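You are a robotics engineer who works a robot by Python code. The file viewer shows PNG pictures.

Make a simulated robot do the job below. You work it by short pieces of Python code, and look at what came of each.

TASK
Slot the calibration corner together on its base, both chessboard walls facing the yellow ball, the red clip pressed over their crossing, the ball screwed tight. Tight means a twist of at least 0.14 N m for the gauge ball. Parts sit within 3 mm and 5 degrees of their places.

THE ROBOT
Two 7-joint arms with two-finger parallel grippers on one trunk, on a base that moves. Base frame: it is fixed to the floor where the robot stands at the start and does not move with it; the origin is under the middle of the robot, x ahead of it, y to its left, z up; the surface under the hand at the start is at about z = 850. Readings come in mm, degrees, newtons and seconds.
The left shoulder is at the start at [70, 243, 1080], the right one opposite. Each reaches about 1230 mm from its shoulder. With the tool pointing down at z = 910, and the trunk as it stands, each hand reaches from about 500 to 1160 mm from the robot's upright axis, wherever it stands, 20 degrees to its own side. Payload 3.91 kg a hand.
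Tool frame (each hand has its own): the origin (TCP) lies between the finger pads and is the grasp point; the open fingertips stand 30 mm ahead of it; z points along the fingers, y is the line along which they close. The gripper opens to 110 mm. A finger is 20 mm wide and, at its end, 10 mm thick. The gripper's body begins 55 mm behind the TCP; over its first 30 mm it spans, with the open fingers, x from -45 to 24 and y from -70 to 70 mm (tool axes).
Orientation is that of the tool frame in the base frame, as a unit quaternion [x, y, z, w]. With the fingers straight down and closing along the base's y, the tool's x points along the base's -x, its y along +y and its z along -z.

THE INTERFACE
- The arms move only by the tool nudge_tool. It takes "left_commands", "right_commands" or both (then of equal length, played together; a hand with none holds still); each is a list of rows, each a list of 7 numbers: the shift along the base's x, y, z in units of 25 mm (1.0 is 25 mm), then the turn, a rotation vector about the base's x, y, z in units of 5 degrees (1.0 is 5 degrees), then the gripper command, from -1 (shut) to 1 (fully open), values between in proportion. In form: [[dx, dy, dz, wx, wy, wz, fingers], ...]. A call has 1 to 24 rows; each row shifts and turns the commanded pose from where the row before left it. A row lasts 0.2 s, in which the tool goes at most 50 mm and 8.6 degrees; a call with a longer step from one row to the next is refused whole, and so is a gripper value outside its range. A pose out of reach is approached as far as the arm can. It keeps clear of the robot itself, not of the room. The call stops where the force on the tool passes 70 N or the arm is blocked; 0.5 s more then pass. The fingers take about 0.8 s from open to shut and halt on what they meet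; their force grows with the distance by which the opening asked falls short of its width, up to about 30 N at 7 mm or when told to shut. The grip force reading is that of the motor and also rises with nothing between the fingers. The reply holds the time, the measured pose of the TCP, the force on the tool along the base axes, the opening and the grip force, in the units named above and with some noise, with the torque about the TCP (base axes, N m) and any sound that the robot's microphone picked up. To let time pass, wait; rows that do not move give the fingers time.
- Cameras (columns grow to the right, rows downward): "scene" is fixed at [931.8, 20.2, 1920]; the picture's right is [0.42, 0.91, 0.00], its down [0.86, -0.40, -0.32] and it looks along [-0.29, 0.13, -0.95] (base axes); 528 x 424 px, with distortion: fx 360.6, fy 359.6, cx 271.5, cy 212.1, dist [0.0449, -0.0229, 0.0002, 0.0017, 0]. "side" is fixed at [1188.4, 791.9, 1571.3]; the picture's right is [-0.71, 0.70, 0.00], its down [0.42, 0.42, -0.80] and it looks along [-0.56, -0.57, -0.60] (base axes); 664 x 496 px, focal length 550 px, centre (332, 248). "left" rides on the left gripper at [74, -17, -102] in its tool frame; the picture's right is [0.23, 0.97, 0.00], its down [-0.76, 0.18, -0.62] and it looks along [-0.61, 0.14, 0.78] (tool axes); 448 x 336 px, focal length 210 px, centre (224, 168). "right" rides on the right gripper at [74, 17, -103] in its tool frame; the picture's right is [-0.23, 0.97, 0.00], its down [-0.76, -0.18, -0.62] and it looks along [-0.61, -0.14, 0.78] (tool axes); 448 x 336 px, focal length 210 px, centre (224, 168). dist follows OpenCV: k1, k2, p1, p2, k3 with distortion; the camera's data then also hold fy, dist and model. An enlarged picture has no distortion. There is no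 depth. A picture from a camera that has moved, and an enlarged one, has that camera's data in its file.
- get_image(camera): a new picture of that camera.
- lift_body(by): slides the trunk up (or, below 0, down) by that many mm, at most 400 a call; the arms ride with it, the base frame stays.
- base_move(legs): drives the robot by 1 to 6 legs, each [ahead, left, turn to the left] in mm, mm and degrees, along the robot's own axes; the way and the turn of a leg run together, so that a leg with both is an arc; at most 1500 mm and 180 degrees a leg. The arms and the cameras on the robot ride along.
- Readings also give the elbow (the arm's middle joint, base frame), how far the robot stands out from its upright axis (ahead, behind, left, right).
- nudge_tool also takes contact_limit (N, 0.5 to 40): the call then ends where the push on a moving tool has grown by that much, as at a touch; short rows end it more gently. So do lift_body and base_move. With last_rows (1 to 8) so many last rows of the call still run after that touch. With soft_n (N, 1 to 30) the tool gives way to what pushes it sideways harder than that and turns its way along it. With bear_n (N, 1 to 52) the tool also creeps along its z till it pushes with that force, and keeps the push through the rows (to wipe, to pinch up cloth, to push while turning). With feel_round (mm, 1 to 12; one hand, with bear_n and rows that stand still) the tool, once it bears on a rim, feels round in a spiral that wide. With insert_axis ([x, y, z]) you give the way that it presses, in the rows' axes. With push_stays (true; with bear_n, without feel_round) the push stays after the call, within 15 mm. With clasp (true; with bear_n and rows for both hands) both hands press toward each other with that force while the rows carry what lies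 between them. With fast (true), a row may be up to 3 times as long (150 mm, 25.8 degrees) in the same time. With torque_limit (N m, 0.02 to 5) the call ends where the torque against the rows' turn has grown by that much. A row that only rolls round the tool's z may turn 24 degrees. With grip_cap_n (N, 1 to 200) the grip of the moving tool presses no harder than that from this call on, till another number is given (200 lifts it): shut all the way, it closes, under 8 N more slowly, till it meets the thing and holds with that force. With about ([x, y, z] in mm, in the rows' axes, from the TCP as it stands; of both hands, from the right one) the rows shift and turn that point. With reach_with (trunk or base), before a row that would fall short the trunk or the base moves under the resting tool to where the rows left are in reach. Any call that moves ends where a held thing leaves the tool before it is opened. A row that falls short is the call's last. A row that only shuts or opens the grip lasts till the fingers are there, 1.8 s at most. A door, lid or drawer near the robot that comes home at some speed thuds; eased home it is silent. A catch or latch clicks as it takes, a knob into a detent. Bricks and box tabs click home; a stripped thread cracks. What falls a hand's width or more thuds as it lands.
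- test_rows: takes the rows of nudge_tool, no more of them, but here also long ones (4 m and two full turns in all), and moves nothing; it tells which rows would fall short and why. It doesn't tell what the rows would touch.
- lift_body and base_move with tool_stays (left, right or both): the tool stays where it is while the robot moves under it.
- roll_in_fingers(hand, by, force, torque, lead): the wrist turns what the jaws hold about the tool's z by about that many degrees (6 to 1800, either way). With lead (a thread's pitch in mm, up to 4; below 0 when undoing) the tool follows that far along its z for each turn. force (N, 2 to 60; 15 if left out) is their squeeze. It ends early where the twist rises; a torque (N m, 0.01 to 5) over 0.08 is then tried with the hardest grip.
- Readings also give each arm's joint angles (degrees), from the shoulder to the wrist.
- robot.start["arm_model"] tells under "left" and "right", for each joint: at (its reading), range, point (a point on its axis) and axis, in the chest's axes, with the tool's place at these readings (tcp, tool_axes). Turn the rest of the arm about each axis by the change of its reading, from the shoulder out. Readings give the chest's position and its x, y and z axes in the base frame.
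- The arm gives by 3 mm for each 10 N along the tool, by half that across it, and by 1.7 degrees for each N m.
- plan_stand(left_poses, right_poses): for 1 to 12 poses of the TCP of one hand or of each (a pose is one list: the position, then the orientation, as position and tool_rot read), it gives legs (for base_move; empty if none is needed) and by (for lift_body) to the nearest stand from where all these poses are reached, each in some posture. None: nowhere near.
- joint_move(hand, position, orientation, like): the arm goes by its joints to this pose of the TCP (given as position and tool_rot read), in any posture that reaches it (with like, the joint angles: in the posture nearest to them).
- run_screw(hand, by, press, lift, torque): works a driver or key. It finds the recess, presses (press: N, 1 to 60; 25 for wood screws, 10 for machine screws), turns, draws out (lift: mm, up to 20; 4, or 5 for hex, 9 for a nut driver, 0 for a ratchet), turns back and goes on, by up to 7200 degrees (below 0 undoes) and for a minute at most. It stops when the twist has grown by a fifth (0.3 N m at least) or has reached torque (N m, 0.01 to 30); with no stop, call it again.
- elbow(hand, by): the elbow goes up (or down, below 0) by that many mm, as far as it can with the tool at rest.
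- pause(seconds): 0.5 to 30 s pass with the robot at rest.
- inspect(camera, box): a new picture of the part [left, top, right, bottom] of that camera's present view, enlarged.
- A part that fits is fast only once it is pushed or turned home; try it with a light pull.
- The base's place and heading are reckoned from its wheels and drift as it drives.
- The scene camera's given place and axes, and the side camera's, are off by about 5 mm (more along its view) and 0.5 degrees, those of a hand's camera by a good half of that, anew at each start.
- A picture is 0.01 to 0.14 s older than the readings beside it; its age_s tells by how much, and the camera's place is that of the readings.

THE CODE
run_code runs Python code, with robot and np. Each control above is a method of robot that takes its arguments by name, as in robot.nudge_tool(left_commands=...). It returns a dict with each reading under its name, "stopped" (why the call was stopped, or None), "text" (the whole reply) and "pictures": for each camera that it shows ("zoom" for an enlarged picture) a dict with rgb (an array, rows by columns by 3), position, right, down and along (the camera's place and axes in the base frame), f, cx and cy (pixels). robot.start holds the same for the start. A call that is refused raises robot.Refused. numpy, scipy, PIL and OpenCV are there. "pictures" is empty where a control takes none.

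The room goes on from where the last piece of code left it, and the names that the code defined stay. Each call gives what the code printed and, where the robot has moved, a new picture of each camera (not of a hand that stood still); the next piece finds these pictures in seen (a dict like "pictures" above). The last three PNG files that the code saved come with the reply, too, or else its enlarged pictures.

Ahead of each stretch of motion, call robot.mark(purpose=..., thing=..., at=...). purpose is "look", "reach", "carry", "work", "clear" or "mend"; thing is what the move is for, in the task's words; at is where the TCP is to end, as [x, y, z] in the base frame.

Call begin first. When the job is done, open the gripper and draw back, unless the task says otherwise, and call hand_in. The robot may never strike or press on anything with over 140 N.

Request:
begin()

```text
The code runs in /workdir/runs/start0.
time: 0.0
left_position: [631.1, 413.2, 1182.3]
left_tool_rot: [0.0, 1.0, 0.0, -0.001]
left_force: [0.4, -0.3, 1.0]
left_torque: [0.02, 0.02, -0.01]
left_grip_width: 110.3
left_finger_force: 0.0
left_joint angles: [105.0, 67.3, -73.4, 111.5, 107.5, -115.4, 49.1]
left_elbow: [301.8, 730.7, 1153.4]
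right_position: [855.5, -206.4, 1132.6]
right_tool_rot: [0.0, 1.0, -0.001, 0.001]
right_force: [0.2, 0.9, -0.9]
right_torque: [-0.01, 0.01, -0.02]
right_grip_width: 110.0
right_finger_force: 0.1
right_joint angles: [92.5, 35.9, -65.8, 85.7, -90.3, 115.4, -129.9]
right_elbow: [528.6, -530.1, 1115.6]
trunk travel left (down, up): [-525.0, 415.0]
robot x, y, heading: [0.8, -3.3, -0.0]
stands out: [922.0, 270.0, 819.0, 628.0]
chest position: [11.1, 2.0, 1079.3]
chest axes: [[1.0, 0.0, -0.0095], [0.0, 1.0, -0.0017], [0.0095, 0.0017, 1.0]]
at 0 s; pictures: scene, right, left, side
```

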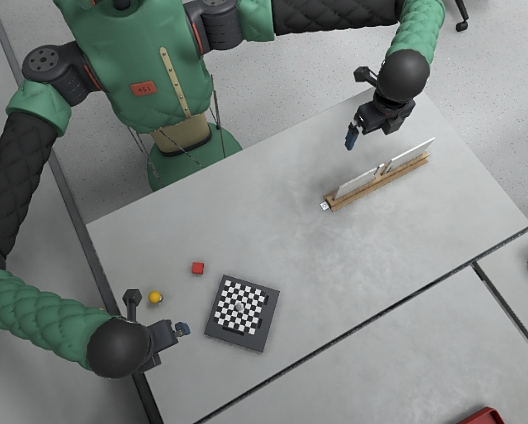

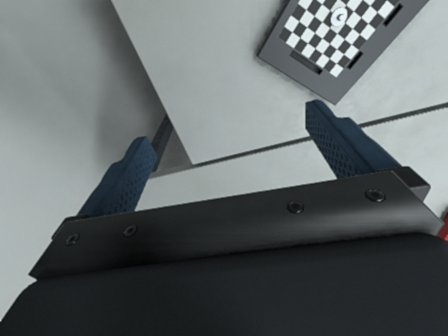

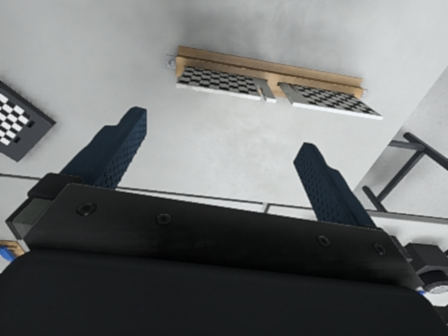

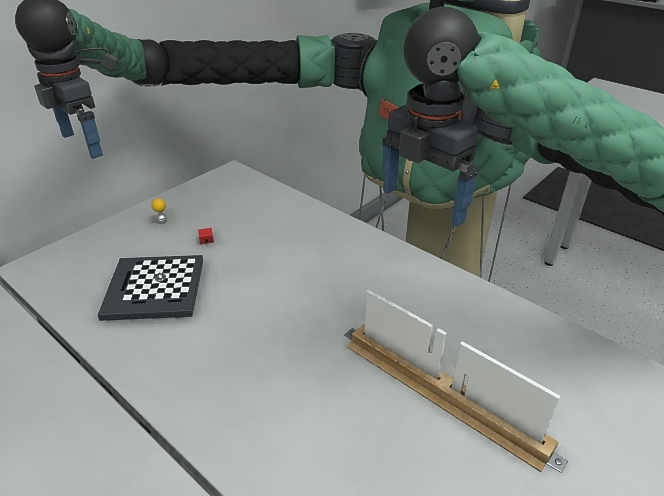

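```python
import numpy as np, cv2
from PIL import Image
print(robot.start.keys())
print(robot.start['arm_model'])
for k,v in robot.start['pictures'].items():
    print(k,{a:(b if a!='rgb' else b.shape) for a,b in v.items()})
Z={}
def zoom(cam,box,name):
    r=robot.inspect(camera=cam,box=box)
    p=r['pictures']['zoom']
    Z[name]=p
    Image.fromarray(p['rgb']).save(name+'.png')
    print(name,{a:(b if a!='rgb' else b.shape) for a,b in p.items()})
    return p
zoom('scene',[195,265,295,365],'sc_base')
zoom('side',[90,235,220,335],'sd_base')
zoom('side',[135,185,225,255],'sd_ball')
```

```text
dict_keys(['stopped', 'text', 'time', 'left_position', 'left_tool_rot', 'left_force', 'left_torque', 'left_grip_width', 'left_finger_force', 'left_joint angles', 'left_elbow', 'right_position', 'right_tool_rot', 'right_force', 'right_torque', 'right_grip_width', 'right_finger_force', 'right_joint angles', 'right_elbow', 'trunk travel left (down, up)', 'robot x, y, heading', 'stands out', 'chest position', 'chest axes', 'pictures', 'arm_model'])
{'left': {'at': [104.95, 67.27, -73.36, 111.55, 107.51, -115.37, 49.09], 'range': [[-66.0, 170.0], [-23.0, 147.0], [-147.0, 147.0], [2.0, 144.0], [-164.0, 164.0], [-115.0, 115.0], [-172.0, 172.0]], 'point': [[59.8, 154.0, 1.6], [59.8, 240.7, 1.7], [120.2, 390.3, 18.7], [289.9, 725.6, 77.4], [406.6, 643.1, 157.8], [604.9, 411.0, 306.2], [605.9, 411.1, 251.2]], 'axis': [[0.0, -1.0, -0.0017], [-0.2671, -0.0016, 0.9637], [-0.3724, -0.9221, -0.1048], [0.5105, -0.1092, -0.8529], [-0.5841, 0.6839, -0.4372], [-0.7554, -0.6551, -0.0154], [-0.018, -0.0028, 0.9998]], 'slides': [False, False, False, False, False, False, False], 'tcp': [608.3, 411.5, 116.3], 'tool_axes': [[-0.9998, -0.0002, -0.018], [-0.0002, 1.0, 0.0028], [0.018, 0.0028, -0.9998]]}, 'right':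 {'at': [92.45, 35.87, -65.78, 85.67, -90.3, 115.4, -129.93], 'range': [[-66.0, 170.0], [-23.0, 147.0], [-147.0, 147.0], [2.0, 144.0], [-164.0, 164.0], [-115.0, 115.0], [-172.0, 172.0]], 'point': [[59.8, -157.7, 1.1], [59.8, -244.3, 0.9], [191.1, -339.4, 7.6], [516.4, -533.8, 39.6], [636.3, -447.0, 110.2], [830.4, -212.1, 259.8], [831.4, -212.0, 204.8]], 'axis': [[0.0, -1.0, -0.0017], [0.0522, 0.0017, -0.9986], [0.8093, -0.586, 0.0414], [-0.2876, -0.3339, 0.8976], [0.5718, 0.692, 0.4407], [-0.7668, 0.6418, -0.0128], [0.0181, 0.0018, -0.9998]], 'slides': [False, False, False, False, False, False, False], 'tcp': [833.9, -211.8, 69.9], 'tool_axes': [[-0.9998, -0.0001, -0.0181], [-0.0001, 1.0, 0.0018], [0.0181, 0.0018, -0.9998]]}}
scene {'position': array([ 931.8,   20.2, 1920. ]), 'right': array([0.4178, 0.9085, 0.    ]), 'down': array([ 0.8617, -0.3963, -0.3171]), 'along': array([-0.2881,  0.1325, -0.9484]), 'f': 360.6, 'cx': 271.5, 'cy': 212.1, 'fy': 359.6, 'dist': array([ 0.0449, -0.0229,  0.0002,  0.0017,  0.    ]), 'model': 'radial', 'age_s': 0.034, 'rgb': (424, 528, 3)}
right {'position': array([ 781.6, -192.3, 1236.2]), 'right': array([ 0.2272,  0.9739, -0.0023]), 'down': array([ 0.7619, -0.1763,  0.6232]), 'along': array([ 0.6065, -0.1434, -0.7821]), 'f': 210.2, 'cx': 224.0, 'cy': 168.0, 'age_s': 0.028, 'rgb': (336, 448, 3)}
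left {'position': array([ 558.3,  398.5, 1284.6]), 'right': array([-2.257e-01,  9.742e-01, -3.000e-04]), 'down': array([0.7631, 0.1769, 0.6216]), 'along': array([ 0.6056,  0.14  , -0.7834]), 'f': 210.2, 'cx': 224.0, 'cy': 168.0, 'age_s': 0.05, 'rgb': (336, 448, 3)}
side {'position': array([1188.4,  791.9, 1571.3]), 'right': array([-0.7109,  0.7033,  0.    ]), 'down': array([ 0.4203,  0.4249, -0.8018]), 'along': array([-0.5639, -0.57  , -0.5976]), 'f': 549.9, 'cx': 332.0, 'cy': 248.0, 'age_s': 0.045, 'rgb': (496, 664, 3)}
sc_base {'position': array([ 931.8,   20.2, 1920. ]), 'right': array([0.4178, 0.9085, 0.    ]), 'down': array([ 0.8617, -0.3963, -0.3171]), 'along': array([-0.2881,  0.1325, -0.9484]), 'f': 1544.0, 'cx': 377.3, 'cy': -226.8, 'age_s': 0.034, 'rgb': (425, 528, 3)}
sd_base {'position': array([1188.4,  791.9, 1571.3]), 'right': array([-0.7109,  0.7033,  0.    ]), 'down': array([ 0.4203,  0.4249, -0.8018]), 'along': array([-0.5639, -0.57  , -0.5976]), 'f': 2727.4, 'cx': 1209.9, 'cy': 64.5, 'age_s': 0.045, 'rgb': (496, 664, 3)}
sd_ball {'position': array([1188.4,  791.9, 1571.3]), 'right': array([-0.7109,  0.7033,  0.    ]), 'down': array([ 0.4203,  0.4249, -0.8018]), 'along': array([-0.5639, -0.57  , -0.5976]), 'f': 3896.3, 'cx': 1409.0, 'cy': 446.4, 'age_s': 0.045, 'rgb': (496, 664, 3)}
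at 0 s; pictures: sc_base.png, sd_base.png, sd_ball.png
```

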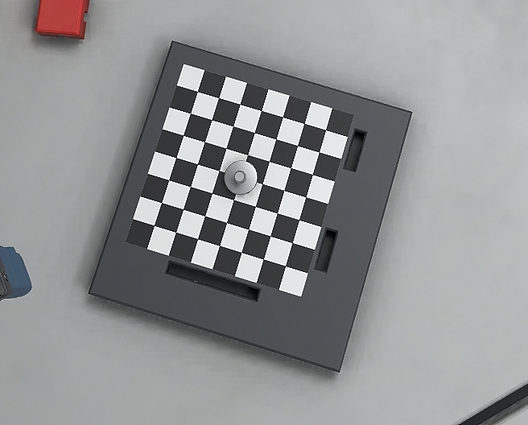

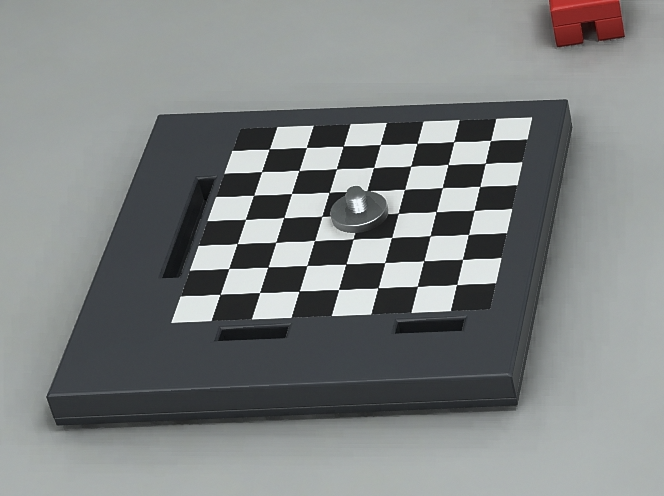

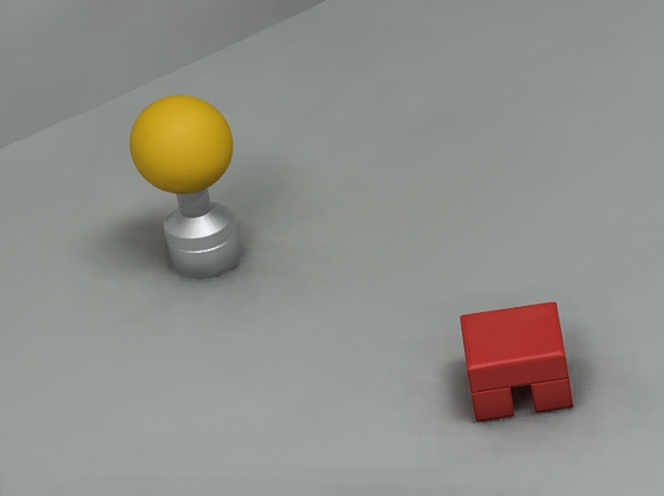

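```python
zoom('side',[335,275,475,395],'sd_w1')
zoom('side',[435,335,585,480],'sd_w2')
zoom('left',[160,30,390,130],'l_w')
```

```text
sd_w1 {'position': array([1188.4,  791.9, 1571.3]), 'right': array([-0.7109,  0.7033,  0.    ]), 'down': array([ 0.4203,  0.4249, -0.8018]), 'along': array([-0.5639, -0.57  , -0.5976]), 'f': 2272.9, 'cx': 30.3, 'cy': -111.6, 'age_s': 0.045, 'rgb': (496, 664, 3)}
sd_w2 {'position': array([1188.4,  791.9, 1571.3]), 'right': array([-0.7109,  0.7033,  0.    ]), 'down': array([ 0.4203,  0.4249, -0.8018]), 'along': array([-0.5639, -0.57  , -0.5976]), 'f': 1881.0, 'cx': -276.9, 'cy': -297.6, 'age_s': 0.045, 'rgb': (496, 664, 3)}
l_w {'position': array([ 558.3,  398.5, 1284.6]), 'right': array([-2.257e-01,  9.742e-01, -3.000e-04]), 'down': array([0.7631, 0.1769, 0.6216]), 'along': array([ 0.6056,  0.14  , -0.7834]), 'f': 409.4, 'cx': 124.7, 'cy': 327.2, 'age_s': 0.05, 'rgb': (336, 448, 3)}
at 0 s; pictures: sd_w1.png, sd_w2.png, l_w.png
```

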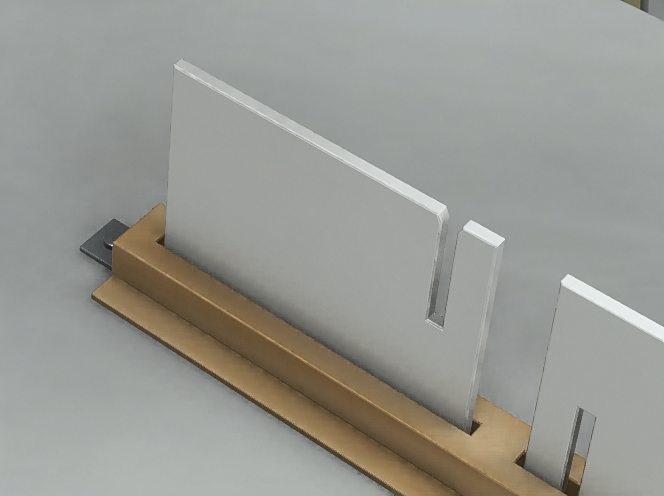

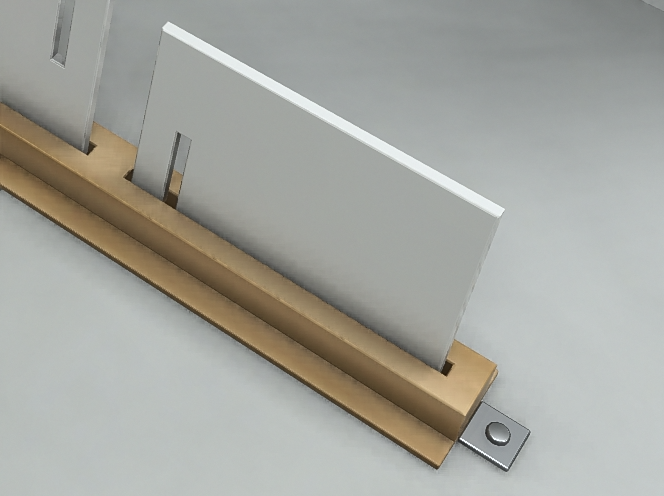

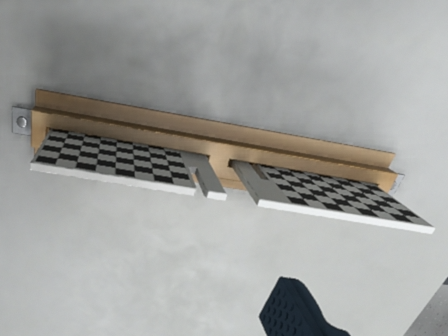

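```python
zoom('scene',[315,125,445,220],'sc_w')
zoom('scene',[140,250,215,315],'sc_ball')
zoom('right',[250,0,430,115],'r_base')
```

```text
sc_w {'position': array([ 931.8,   20.2, 1920. ]), 'right': array([0.4178, 0.9085, 0.    ]), 'down': array([ 0.8617, -0.3963, -0.3171]), 'along': array([-0.2881,  0.1325, -0.9484]), 'f': 1485.2, 'cx': -178.6, 'cy': 375.5, 'age_s': 0.034, 'rgb': (425, 528, 3)}
sc_ball {'position': array([ 931.8,   20.2, 1920. ]), 'right': array([0.4178, 0.9085, 0.    ]), 'down': array([ 0.8617, -0.3963, -0.3171]), 'along': array([-0.2881,  0.1325, -0.9484]), 'f': 2359.0, 'cx': 876.7, 'cy': -247.5, 'age_s': 0.034, 'rgb': (425, 528, 3)}
r_base {'position': array([ 781.6, -192.3, 1236.2]), 'right': array([ 0.2272,  0.9739, -0.0023]), 'down': array([ 0.7619, -0.1763,  0.6232]), 'along': array([ 0.6065, -0.1434, -0.7821]), 'f': 523.1, 'cx': -64.7, 'cy': 418.1, 'age_s': 0.028, 'rgb': (336, 448, 3)}
at 0 s; pictures: sc_w.png, sc_ball.png, r_base.png
```

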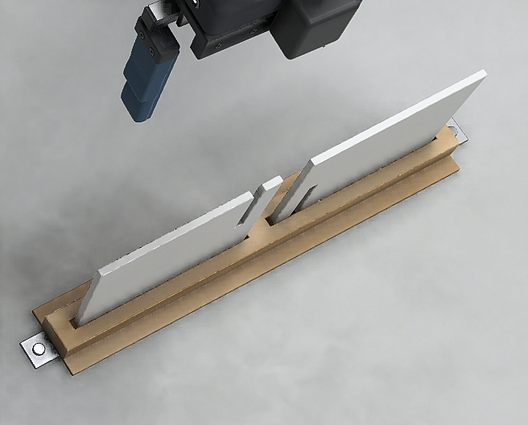

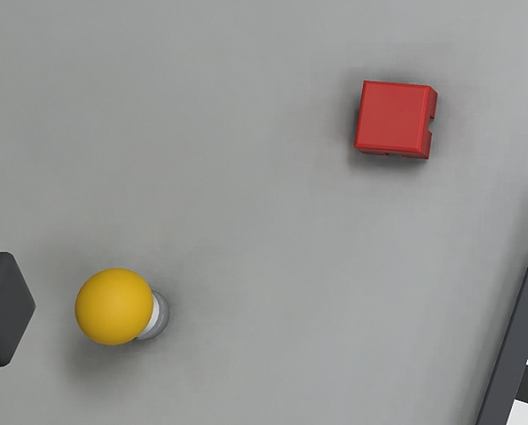

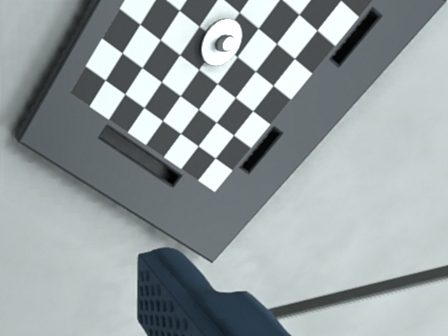

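```python
from scipy.spatial.transform import Rotation as Rot
from scipy.optimize import least_squares
np.set_printoptions(precision=2,suppress=True,linewidth=160)
def ray(p,u,v):
    d=p['along']+p['right']*(u-p['cx'])/p['f']+p['down']*(v-p['cy'])/p.get('fy',p['f'])
    return np.array(p['position'],float),d/np.linalg.norm(d)
def onz(p,u,v,z):
    o,d=ray(p,u,v); return o+d*(z-o[2])/d[2]
def proj(p,X):
    X=np.atleast_2d(X)-p['position']
    z=X@p['along']
    return np.stack([p['cx']+p['f']*(X@p['right'])/z,p['cy']+p.get('fy',p['f'])*(X@p['down'])/z],1)
def tri(*obs):
    A=np.zeros((3,3));b=np.zeros(3);R=[]
    for p,u,v in obs:
        o,d=ray(p,u,v);M=np.eye(3)-np.outer(d,d);A+=M;b+=M@o;R.append((M,o))
    X=np.linalg.solve(A,b)
    return X,[round(float(np.linalg.norm(M@(X-o))),1) for M,o in R]
sb,db=Z['sc_base'],Z['sd_base']
print('base corners top')
print(tri((sb,172,41),(db,568,100)))
print(tri((sb,411,112),(db,514,376)))
print(tri((sb,339,371),(db,48,396)))
print(tri((sb,89,292),(db,159,115)))
print('chess')
print(tri((sb,184,64),(db,532,117)))
print(tri((sb,354,115),(db,490,309)))
print(tri((sb,301,296),(db,172,322)))
print(tri((sb,126,242),(db,240,128)))
print('stud',tri((sb,239,176),(db,356,191)))
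print('ball',tri((Z['sc_ball'],114,306),(Z['sd_ball'],181,144)))
print('clip',tri((Z['sc_ball'],364,81),(Z['sd_ball'],556,302)),tri((Z['sc_ball'],355,147),(Z['sd_ball'],461,316)),tri((Z['sc_ball'],423,153),(Z['sd_ball'],469,364)),tri((Z['sc_ball'],431,86),(Z['sd_ball'],565,352)))
print('w1',tri((Z['sc_w'],101,270),(Z['sd_w1'],178,63)),tri((Z['sc_w'],281,178),(Z['sd_w1'],501,242)))
print('w2',tri((Z['sc_w'],312,161),(Z['sd_w2'],166,26)),tri((Z['sc_w'],485,71),(Z['sd_w2'],501,212)))
```

```text
base corners top
(array([735.46, -41.2 , 876.54]), [5.9, 5.9])
(array([844.92,  85.3 , 875.21]), [5.7, 5.7])
(array([972.29, -24.01, 876.17]), [6.5, 6.5])
(array([ 862.39, -150.1 ,  877.46]), [6.6, 6.6])
chess
(array([753.6 , -39.68, 878.3 ]), [6.2, 6.2])
(array([831.54,  49.86, 877.66]), [6.1, 6.1])
(array([921.07, -27.69, 877.78]), [6.3, 6.3])
(array([ 843.65, -117.03,  878.69]), [6.3, 6.3])
stud (array([836.89, -34.  , 889.66]), [6.0, 6.0])
ball (array([ 718.26, -234.16,  904.49]), [6.2, 6.2])
clip (array([ 666.24, -107.76,  880.07]), [6.0, 6.0]) (array([ 692.02, -121.65,  880.34]), [5.9, 5.9]) (array([707.03, -95.  , 882.8 ]), [5.4, 5.4]) (array([681.04, -81.4 , 881.5 ]), [5.9, 5.9])
w1 (array([663.52, 352.72, 981.24]), [6.6, 6.6]) (array([653.35, 499.96, 980.18]), [5.6, 5.6])
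w2 (array([650.95, 526.6 , 979.19]), [5.9, 5.9]) (array([640.93, 674.88, 979.54]), [6.0, 6.0])
at 0 s; pictures: none, as the robot has not moved
```

```python
zoom('side',[112,250,202,317],'sd_base2')
zoom('scene',[205,272,283,352],'sc_base2')
zoom('right',[275,0,410,85],'r_base2')
for n in ['sd_base2','sc_base2','r_base2']:
    im=Image.open(n+'.png'); im.resize((im.width*2,im.height*2),Image.BICUBIC).save(n+'_x2.png')
```

```text
sd_base2 {'position': array([1188.4,  791.9, 1571.3]), 'right': array([-0.71,  0.7 ,  0.  ]), 'down': array([ 0.42,  0.42, -0.8 ]), 'along': array([-0.56, -0.57, -0.6 ]), 'f': 4056.9, 'cx': 1623.1, 'cy': -13.9, 'age_s': 0.045, 'rgb': (496, 664, 3)}
sc_base2 {'position': array([ 931.8,   20.2, 1920. ]), 'right': array([0.42, 0.91, 0.  ]), 'down': array([ 0.86, -0.4 , -0.32]), 'along': array([-0.29,  0.13, -0.95]), 'f': 1929.2, 'cx': 410.9, 'cy': -320.8, 'age_s': 0.034, 'rgb': (425, 528, 3)}
r_base2 {'position': array([ 781.6, -192.3, 1236.2]), 'right': array([ 0.23,  0.97, -0.  ]), 'down': array([ 0.76, -0.18,  0.62]), 'along': array([ 0.61, -0.14, -0.78]), 'f': 697.5, 'cx': -169.2, 'cy': 557.5, 'age_s': 0.028, 'rgb': (336, 448, 3)}
at 0 s; pictures: sd_base2_x2.png, sc_base2_x2.png, r_base2_x2.png
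```

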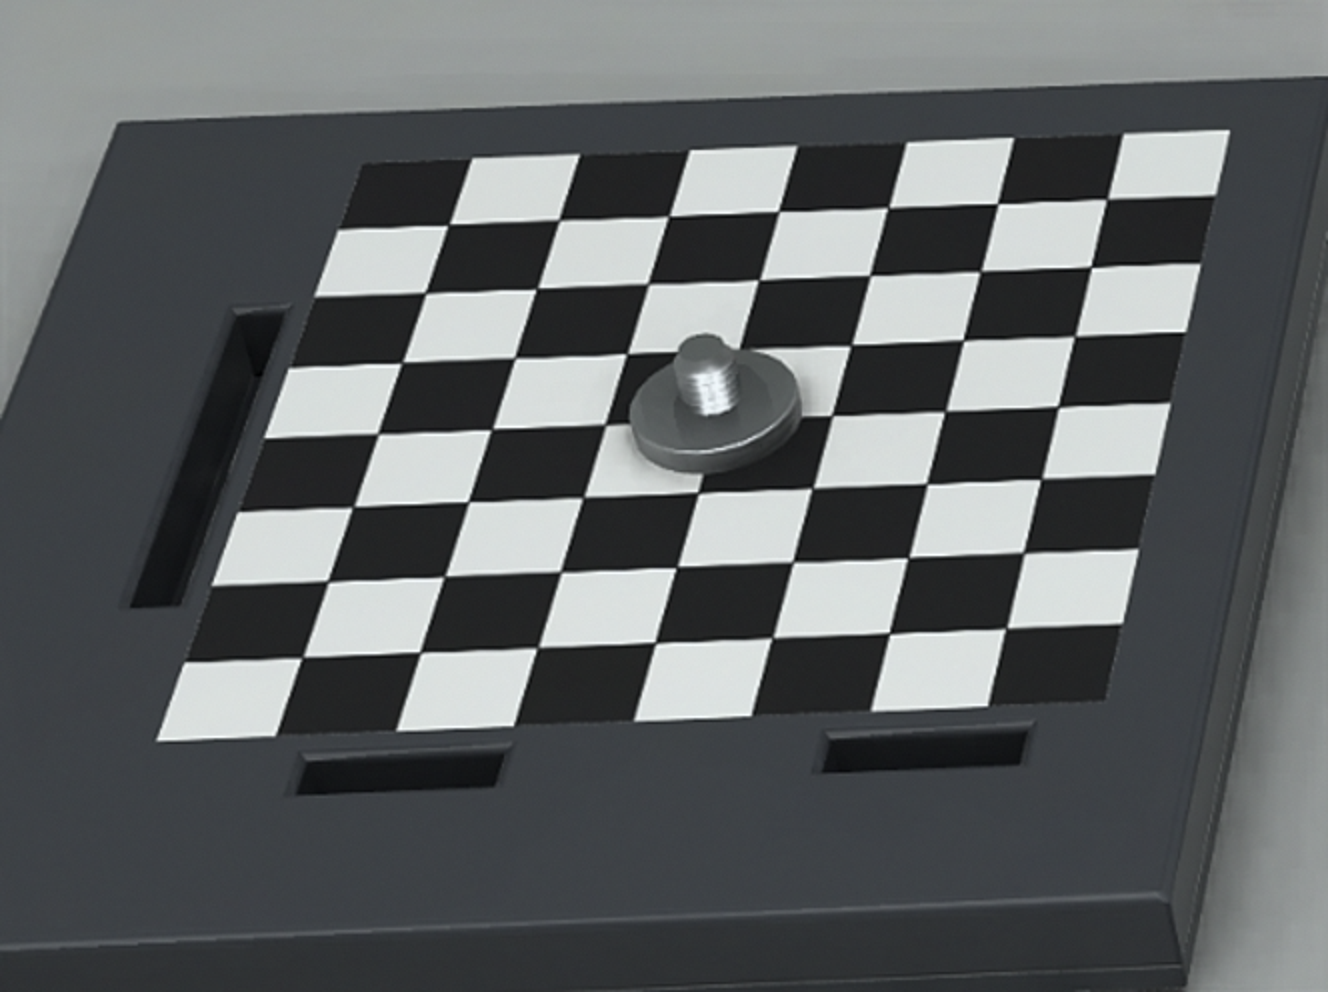

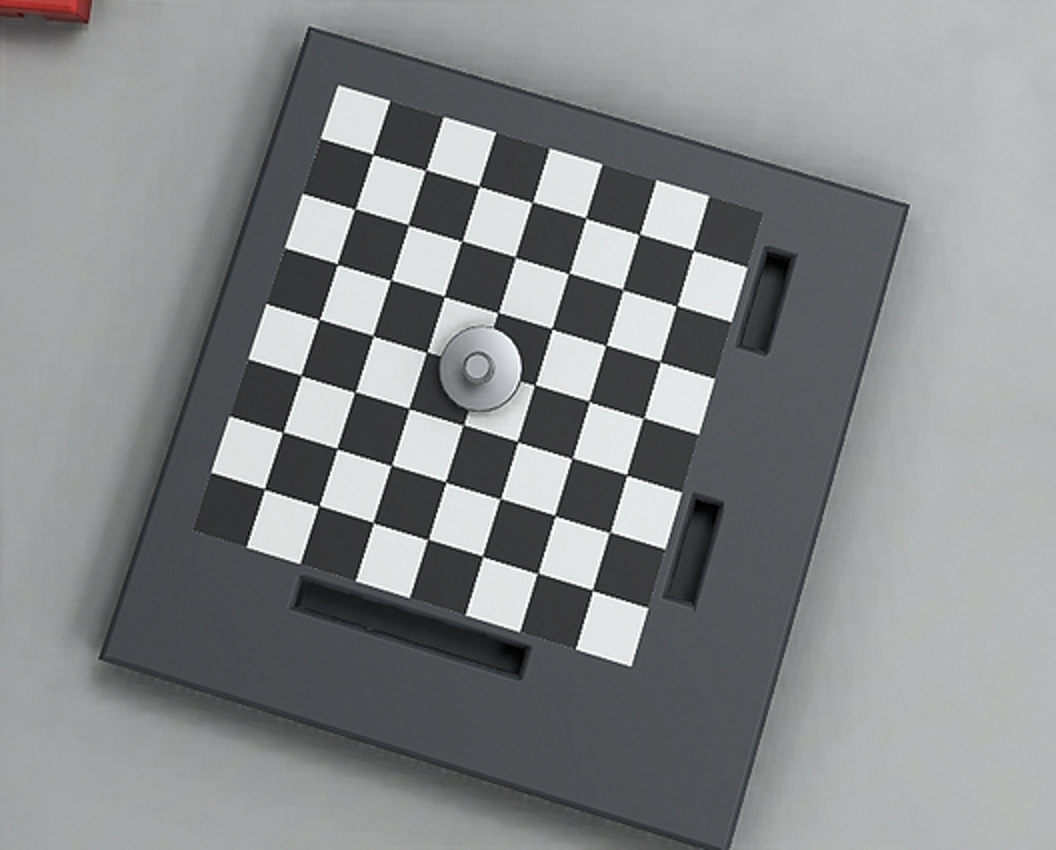

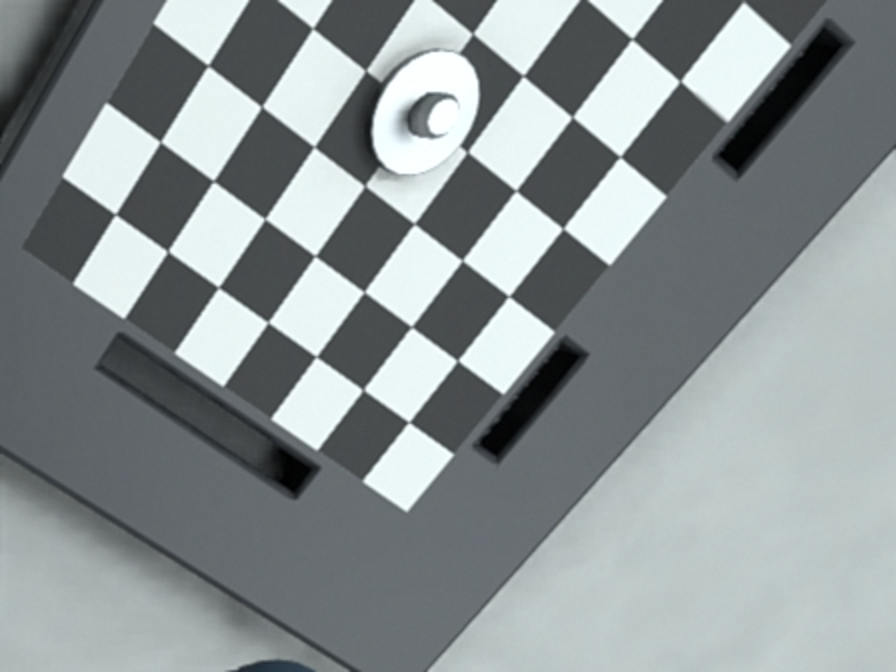

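```python
def gray(p): return cv2.cvtColor(p['rgb'],cv2.COLOR_RGB2GRAY).astype(np.float32)
def refine(p,uv,win):
    g=cv2.GaussianBlur(gray(p),(0,0),0.8)
    c=(np.array(uv,np.float32)-0.5).reshape(-1,1,2).copy()
    cv2.cornerSubPix(g,c,(win,win),(-1,-1),(3,60,0.001))
    return c.reshape(-1,2)+0.5
def saddle_ok(p,H,ij):
    g=gray(p);h,w=g.shape
    q=cv2.perspectiveTransform(np.array([[[ij[0]+a,ij[1]+b] for a,b in[(.3,.3),(-.3,-.3),(.3,-.3),(-.3,.3)]]],np.float64),H)[0]
    if (q<2).any() or (q[:,0]>w-2).any() or (q[:,1]>h-2).any(): return False
    v=[g[int(y),int(x)] for x,y in q]
    d=abs(v[0]+v[1]-v[2]-v[3])/2
    return d>35 and abs(v[0]-v[1])<0.35*d and abs(v[2]-v[3])<0.35*d
def grid(p,src,dst,ids,win=5,tol=1.0):
    H=cv2.findHomography(np.array(src,np.float64),np.array(dst,np.float64))[0]
    for it in range(3):
        I=[ij for ij in ids if saddle_ok(p,H,ij)]
        uv=cv2.perspectiveTransform(np.array([I],np.float64),H)[0]
        h,w=p['rgb'].shape[:2]
        m=(uv[:,0]>win+2)&(uv[:,0]<w-win-2)&(uv[:,1]>win+2)&(uv[:,1]<h-win-2)
        I=np.array(I,float)[m];uv=refine(p,uv[m],win)
        H,inl=cv2.findHomography(I,uv,cv2.RANSAC,tol)
    inl=inl.ravel()>0
    res=cv2.perspectiveTransform(I[None],H)[0]-uv
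    print('grid n',inl.sum(),'of',len(I),'rms',round(float(np.sqrt((res[inl]**2).mean())),3))
    return I[inl],uv[inl],H
ids=[(i,j) for i in range(1,8) for j in range(1,8) if (i,j)!=(4,4)]
# board coords: i along two-slot edge, j along long-slot edge, origin at crossing corner
G={}
G['sd']=grid(Z['sd_base2'],[(0,0),(8,0),(8,8),(0,8)],np.array([(158,741),(1107,700),(1230,130),(363,162)])/2,ids,7)
G['sc']=grid(Z['sc_base2'],[(0,0),(8,0),(8,8),(0,8)],np.array([(633,665),(763,213),(339,85),(194,530)])/2,ids,7)
G['r']=grid(Z['r_base2'],[(0,0),(7,0),(0,8),(4,7)],np.array([(408,512),(791,45),(23,246),(250,0)])/2,ids,6) if False else None
G['r']=grid(Z['r_base2'],[(0,0),(7,0),(0,8),(3,7)],np.array([(408,512),(791,45),(23,246),(208,67)])/2,ids,6)
for k,n in [('sd','sd_base2'),('sc','sc_base2')]:
    Hi=np.linalg.inv(G[k][2])
    pts={'sd':[(232,307),(293,304),(184,607),(120,610),(301,752),(515,742),(497,790),(285,798),(825,730),(1037,720),(1025,767),(812,775),(118,122),(1165,895)],
         'sc':[(303,576),(531,645),(522,680),(290,608),(695,493),(724,501),(695,609),(663,600),(767,246),(797,254),(767,355),(737,346),(309,27),(909,205),(99,658)]}[k]
    print(k,cv2.perspectiveTransform(np.array([pts],float)/2,Hi)[0]*15)
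zoom('left',[0,70,70,170],'l_base')
zoom('left',[165,40,285,110],'l_w1')
zoom('left',[270,60,390,130],'l_w2')
```

```text
grid n 45 of 45 rms 0.071
grid n 45 of 45 rms 0.037
grid n 26 of 26 rms 0.027
sd [[-10.78  88.64]
 [ -2.63  88.78]
 [ -2.69  26.11]
 [-10.87  26.04]
 [ 18.81  -3.29]
 [ 45.67  -3.1 ]
 [ 45.23 -12.12]
 [ 18.72 -11.93]
 [ 84.82  -3.29]
 [111.64  -3.08]
 [111.47 -12.  ]
 [ 84.64 -11.81]
 [-36.26 131.44]
 [132.61 -37.05]]
sc [[ -2.67  88.52]
 [ -2.27  26.42]
 [-11.09  26.06]
 [-11.13  89.22]
 [ 45.76  -3.36]
 [ 45.97 -11.23]
 [ 18.11 -11.75]
 [ 17.91  -3.13]
 [111.7   -3.44]
 [111.95 -11.72]
 [ 84.65 -11.48]
 [ 84.64  -3.19]
 [132.58 132.51]
 [132.67 -36.89]
 [-36.63 132.66]]
l_base {'position': array([ 558.3,  398.5, 1284.6]), 'right': array([-0.23,  0.97, -0.  ]), 'down': array([0.76, 0.18, 0.62]), 'along': array([ 0.61,  0.14, -0.78]), 'f': 706.2, 'cx': 752.6, 'cy': 329.3, 'age_s': 0.05, 'rgb': (336, 448, 3)}
l_w1 {'position': array([ 558.3,  398.5, 1284.6]), 'right': array([-0.23,  0.97, -0.  ]), 'down': array([0.76, 0.18, 0.62]), 'along': array([ 0.61,  0.14, -0.78]), 'f': 784.7, 'cx': 220.3, 'cy': 515.2, 'age_s': 0.05, 'rgb': (336, 448, 3)}
l_w2 {'position': array([ 558.3,  398.5, 1284.6]), 'right': array([-0.23,  0.97, -0.  ]), 'down': array([0.76, 0.18, 0.62]), 'along': array([ 0.61,  0.14, -0.78]), 'f': 784.7, 'cx': -171.7, 'cy': 440.5, 'age_s': 0.05, 'rgb': (336, 448, 3)}
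at 0 s; pictures: l_base.png, l_w1.png, l_w2.png
```

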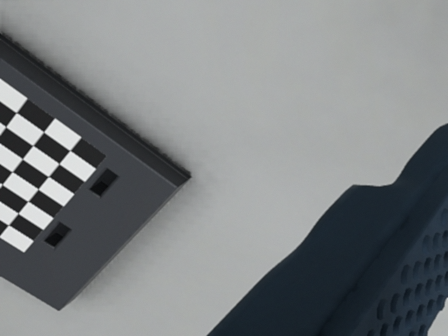

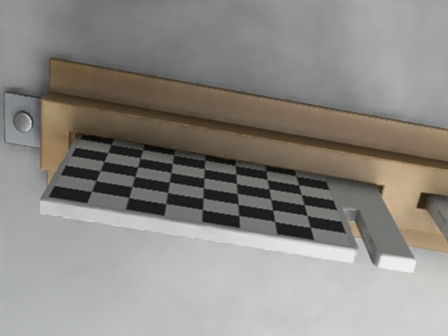

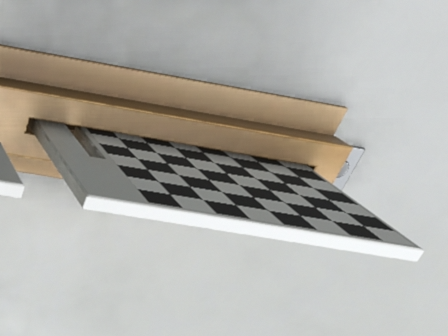

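```python
G['l']=grid(Z['l_base'],[(0,0),(8,0),(7,2),(7,4)],[(24,252),(105,157),(46,132),(0,0)],ids,4) if False else None
zoom('side',[45,95,125,165],'sd_rf')
zoom('side',[365,135,495,235],'sd_lf')
zoom('scene',[325,115,385,160],'sc_lf')
zoom('scene',[150,305,210,350],'sc_rf')
a=[Image.open(n+'.png') for n in ['sc_lf','sc_rf']]
im=Image.new('RGB',(1056,425));im.paste(a[0],(0,0));im.paste(a[1],(528,0));im.save('sc_f.png')
a=[Image.open(n+'.png') for n in ['sd_lf','sd_rf']]
im=Image.new('RGB',(1328,496));im.paste(a[0],(0,0));im.paste(a[1],(664,0));im.save('sd_f.png')
im=Image.open('l_base.png').crop((0,60,200,320));im.resize((800,1040),Image.BICUBIC).save('l_base_x4.png')
```

```text
sd_rf {'position': array([1188.4,  791.9, 1571.3]), 'right': array([-0.71,  0.7 ,  0.  ]), 'down': array([ 0.42,  0.42, -0.8 ]), 'along': array([-0.56, -0.57, -0.6 ]), 'f': 3896.3, 'cx': 2082.2, 'cy': 1084.1, 'age_s': 0.045, 'rgb': (496, 664, 3)}
sd_lf {'position': array([1188.4,  791.9, 1571.3]), 'right': array([-0.71,  0.7 ,  0.  ]), 'down': array([ 0.42,  0.42, -0.8 ]), 'along': array([-0.56, -0.57, -0.6 ]), 'f': 2727.4, 'cx': -154.1, 'cy': 560.5, 'age_s': 0.045, 'rgb': (496, 664, 3)}
sc_lf {'position': array([ 931.8,   20.2, 1920. ]), 'right': array([0.42, 0.91, 0.  ]), 'down': array([ 0.86, -0.4 , -0.32]), 'along': array([-0.29,  0.13, -0.95]), 'f': 3198.1, 'cx': -471.9, 'cy': 872.8, 'age_s': 0.034, 'rgb': (425, 528, 3)}
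sc_rf {'position': array([ 931.8,   20.2, 1920. ]), 'right': array([0.42, 0.91, 0.  ]), 'down': array([ 0.86, -0.4 , -0.32]), 'along': array([-0.29,  0.13, -0.95]), 'f': 3189.3, 'cx': 1069.0, 'cy': -804.3, 'age_s': 0.034, 'rgb': (425, 528, 3)}
at 0 s; pictures: sc_f.png, sd_f.png, l_base_x4.png
```

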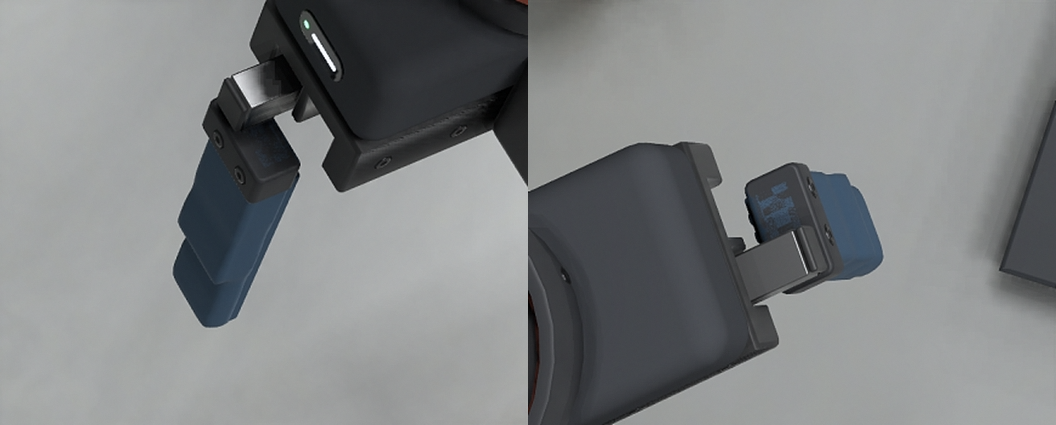

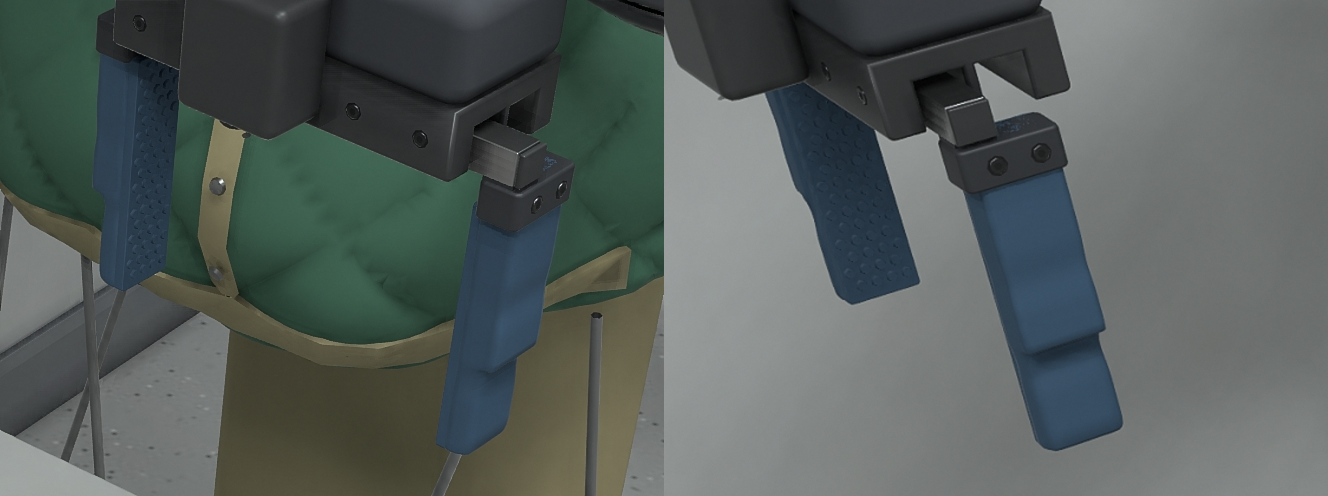

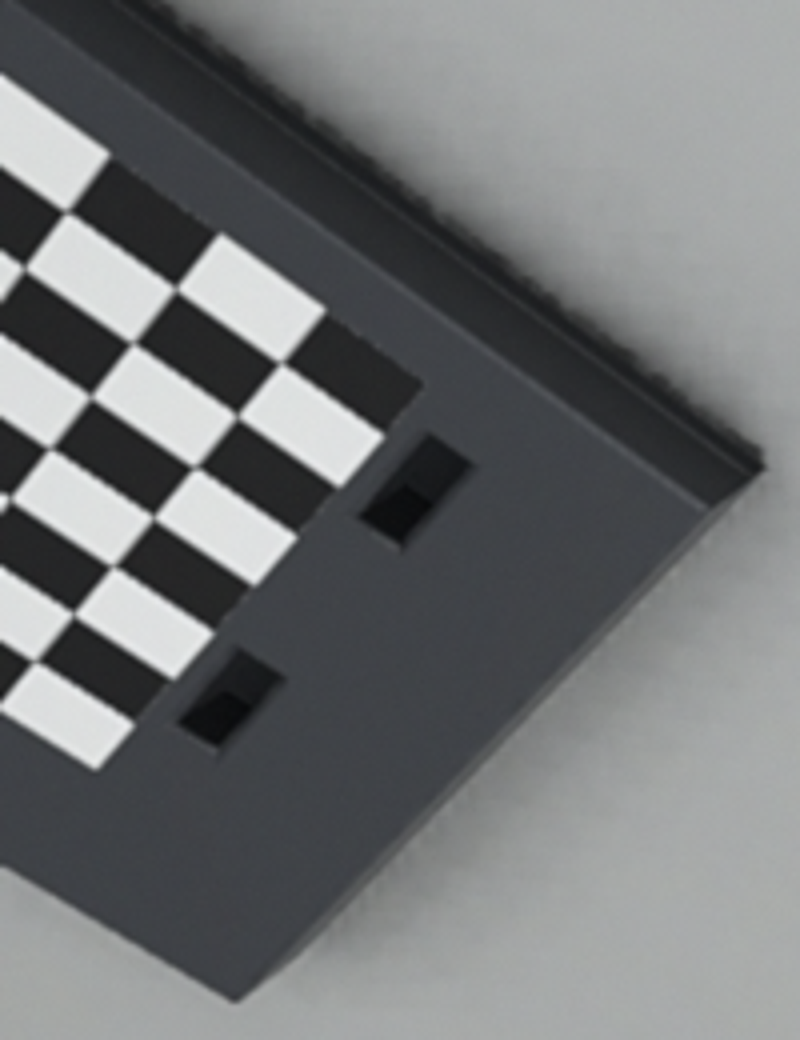

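```python
G['l']=grid(Z['l_base'],[(0,0),(8,0),(8,3),(7,3),(1,1)],np.array([(97,771),(424,383),(110,153),(67,211),(35,660)])/4+[0,60],ids,4)
for n in ['l_w1','l_w2']:
    im=Image.open(n+'.png').crop((0,70,448,290));im.resize((1344,660),Image.BICUBIC).save(n+'_x3.png')
zoom('side',[418,315,478,360],'sd_mid')
```

```text
grid n 10 of 10 rms 0.026
sd_mid {'position': array([1188.4,  791.9, 1571.3]), 'right': array([-0.71,  0.7 ,  0.  ]), 'down': array([ 0.42,  0.42, -0.8 ]), 'along': array([-0.56, -0.57, -0.6 ]), 'f': 6061.0, 'cx': -946.6, 'cy': -738.5, 'age_s': 0.045, 'rgb': (496, 664, 3)}
at 0 s; pictures: l_w1_x3.png, l_w2_x3.png, sd_mid.png
```

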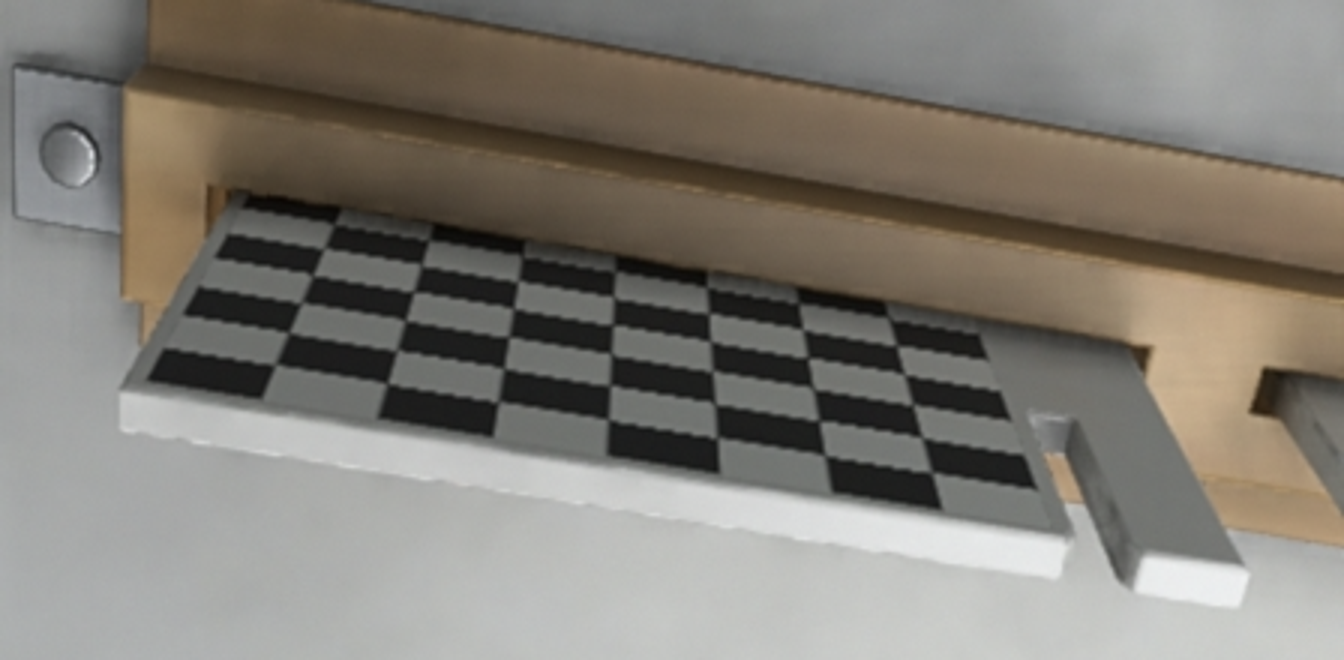

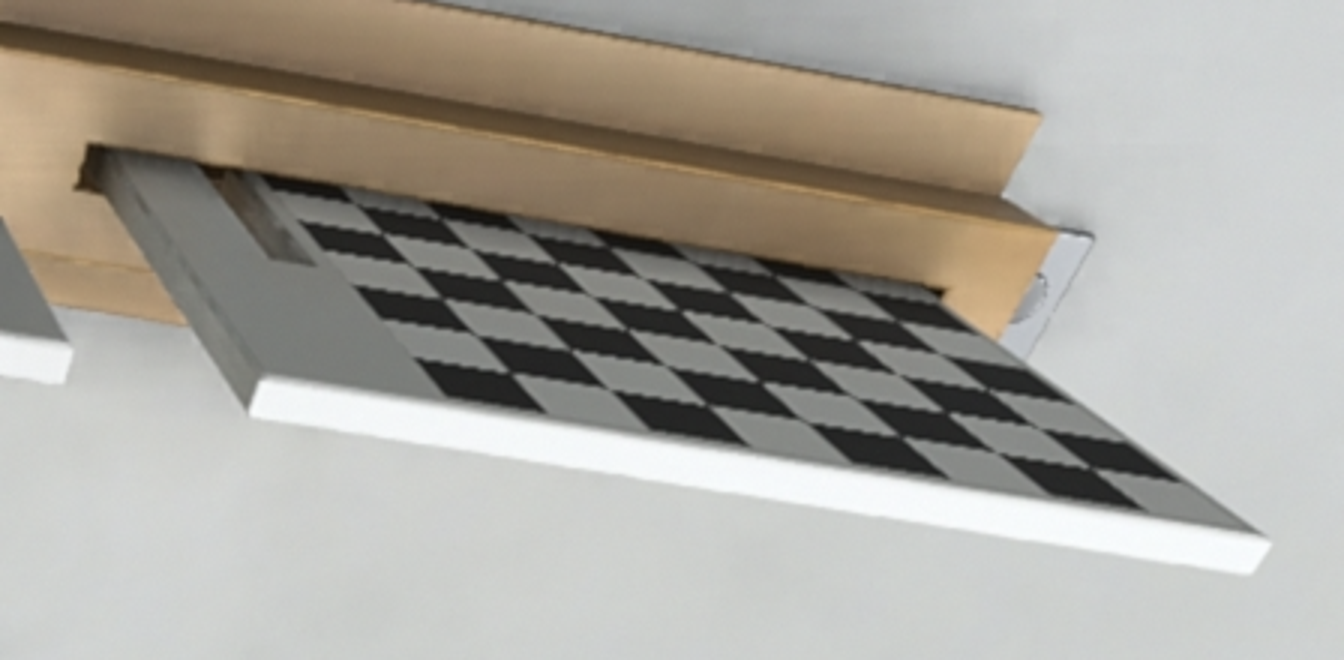

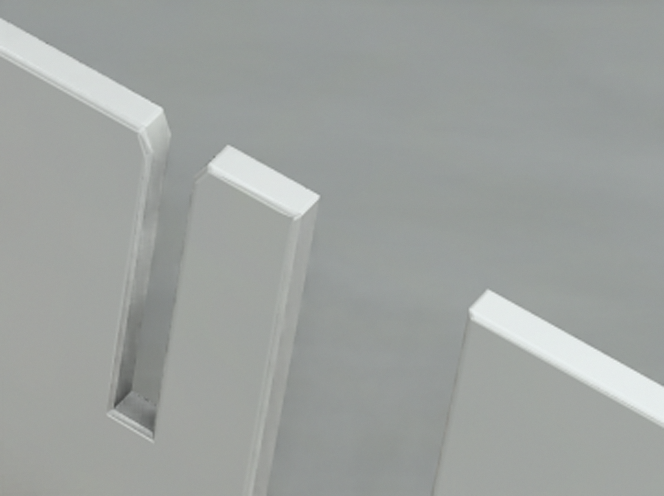

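```python
def x3(pts): return np.array(pts,float)/3+[0,70]
wid=[(i,j) for i in range(1,8) for j in range(1,7)]
# wall grid coords: i from the slit side, j down from the top
G['lw1']=grid(Z['l_w1'],[(8,0),(1,0),(0,1),(0,2),(8,5),(0,6)],x3([(146,381),(942,508),(1036,488),(1026,459),(217,255),(978,334)]),wid,3,0.8)
G['lw2']=grid(Z['l_w2'],[(0,0),(7,0),(8,1),(0,1),(8,5),(0,3)],x3([(443,395),(1146,510),(1183,482),(416,358),(1003,340),(357,286)]),wid,3,0.8)
from PIL import ImageDraw
def show(p,name,pts=(),s=2,crop=None,lines=(),col=(255,0,0)):
    im=Image.fromarray(p['rgb'])
    if crop is None: crop=(0,0,im.width,im.height)
    im=im.crop(crop);im=im.resize((int(im.width*s),int(im.height*s)),Image.BICUBIC);d=ImageDraw.Draw(im)
    f=lambda q:((q[0]-crop[0])*s,(q[1]-crop[1])*s)
    for q in pts:
        x,y=f(q);d.line([x-3,y,x+3,y],fill=col);d.line([x,y-3,x,y+3],fill=col)
    for L in lines: d.line([f(q) for q in L],fill=(0,255,0))
    im.save(name+'.png')
show(Z['l_w1'],'a',G['lw1'][1],3,(0,70,448,290));show(Z['l_w2'],'b',G['lw2'][1],3,(0,70,448,290))
```

```text
grid n 23 of 35 rms 0.23
grid n 23 of 32 rms 0.035
at 0 s; pictures: a.png, b.png
```

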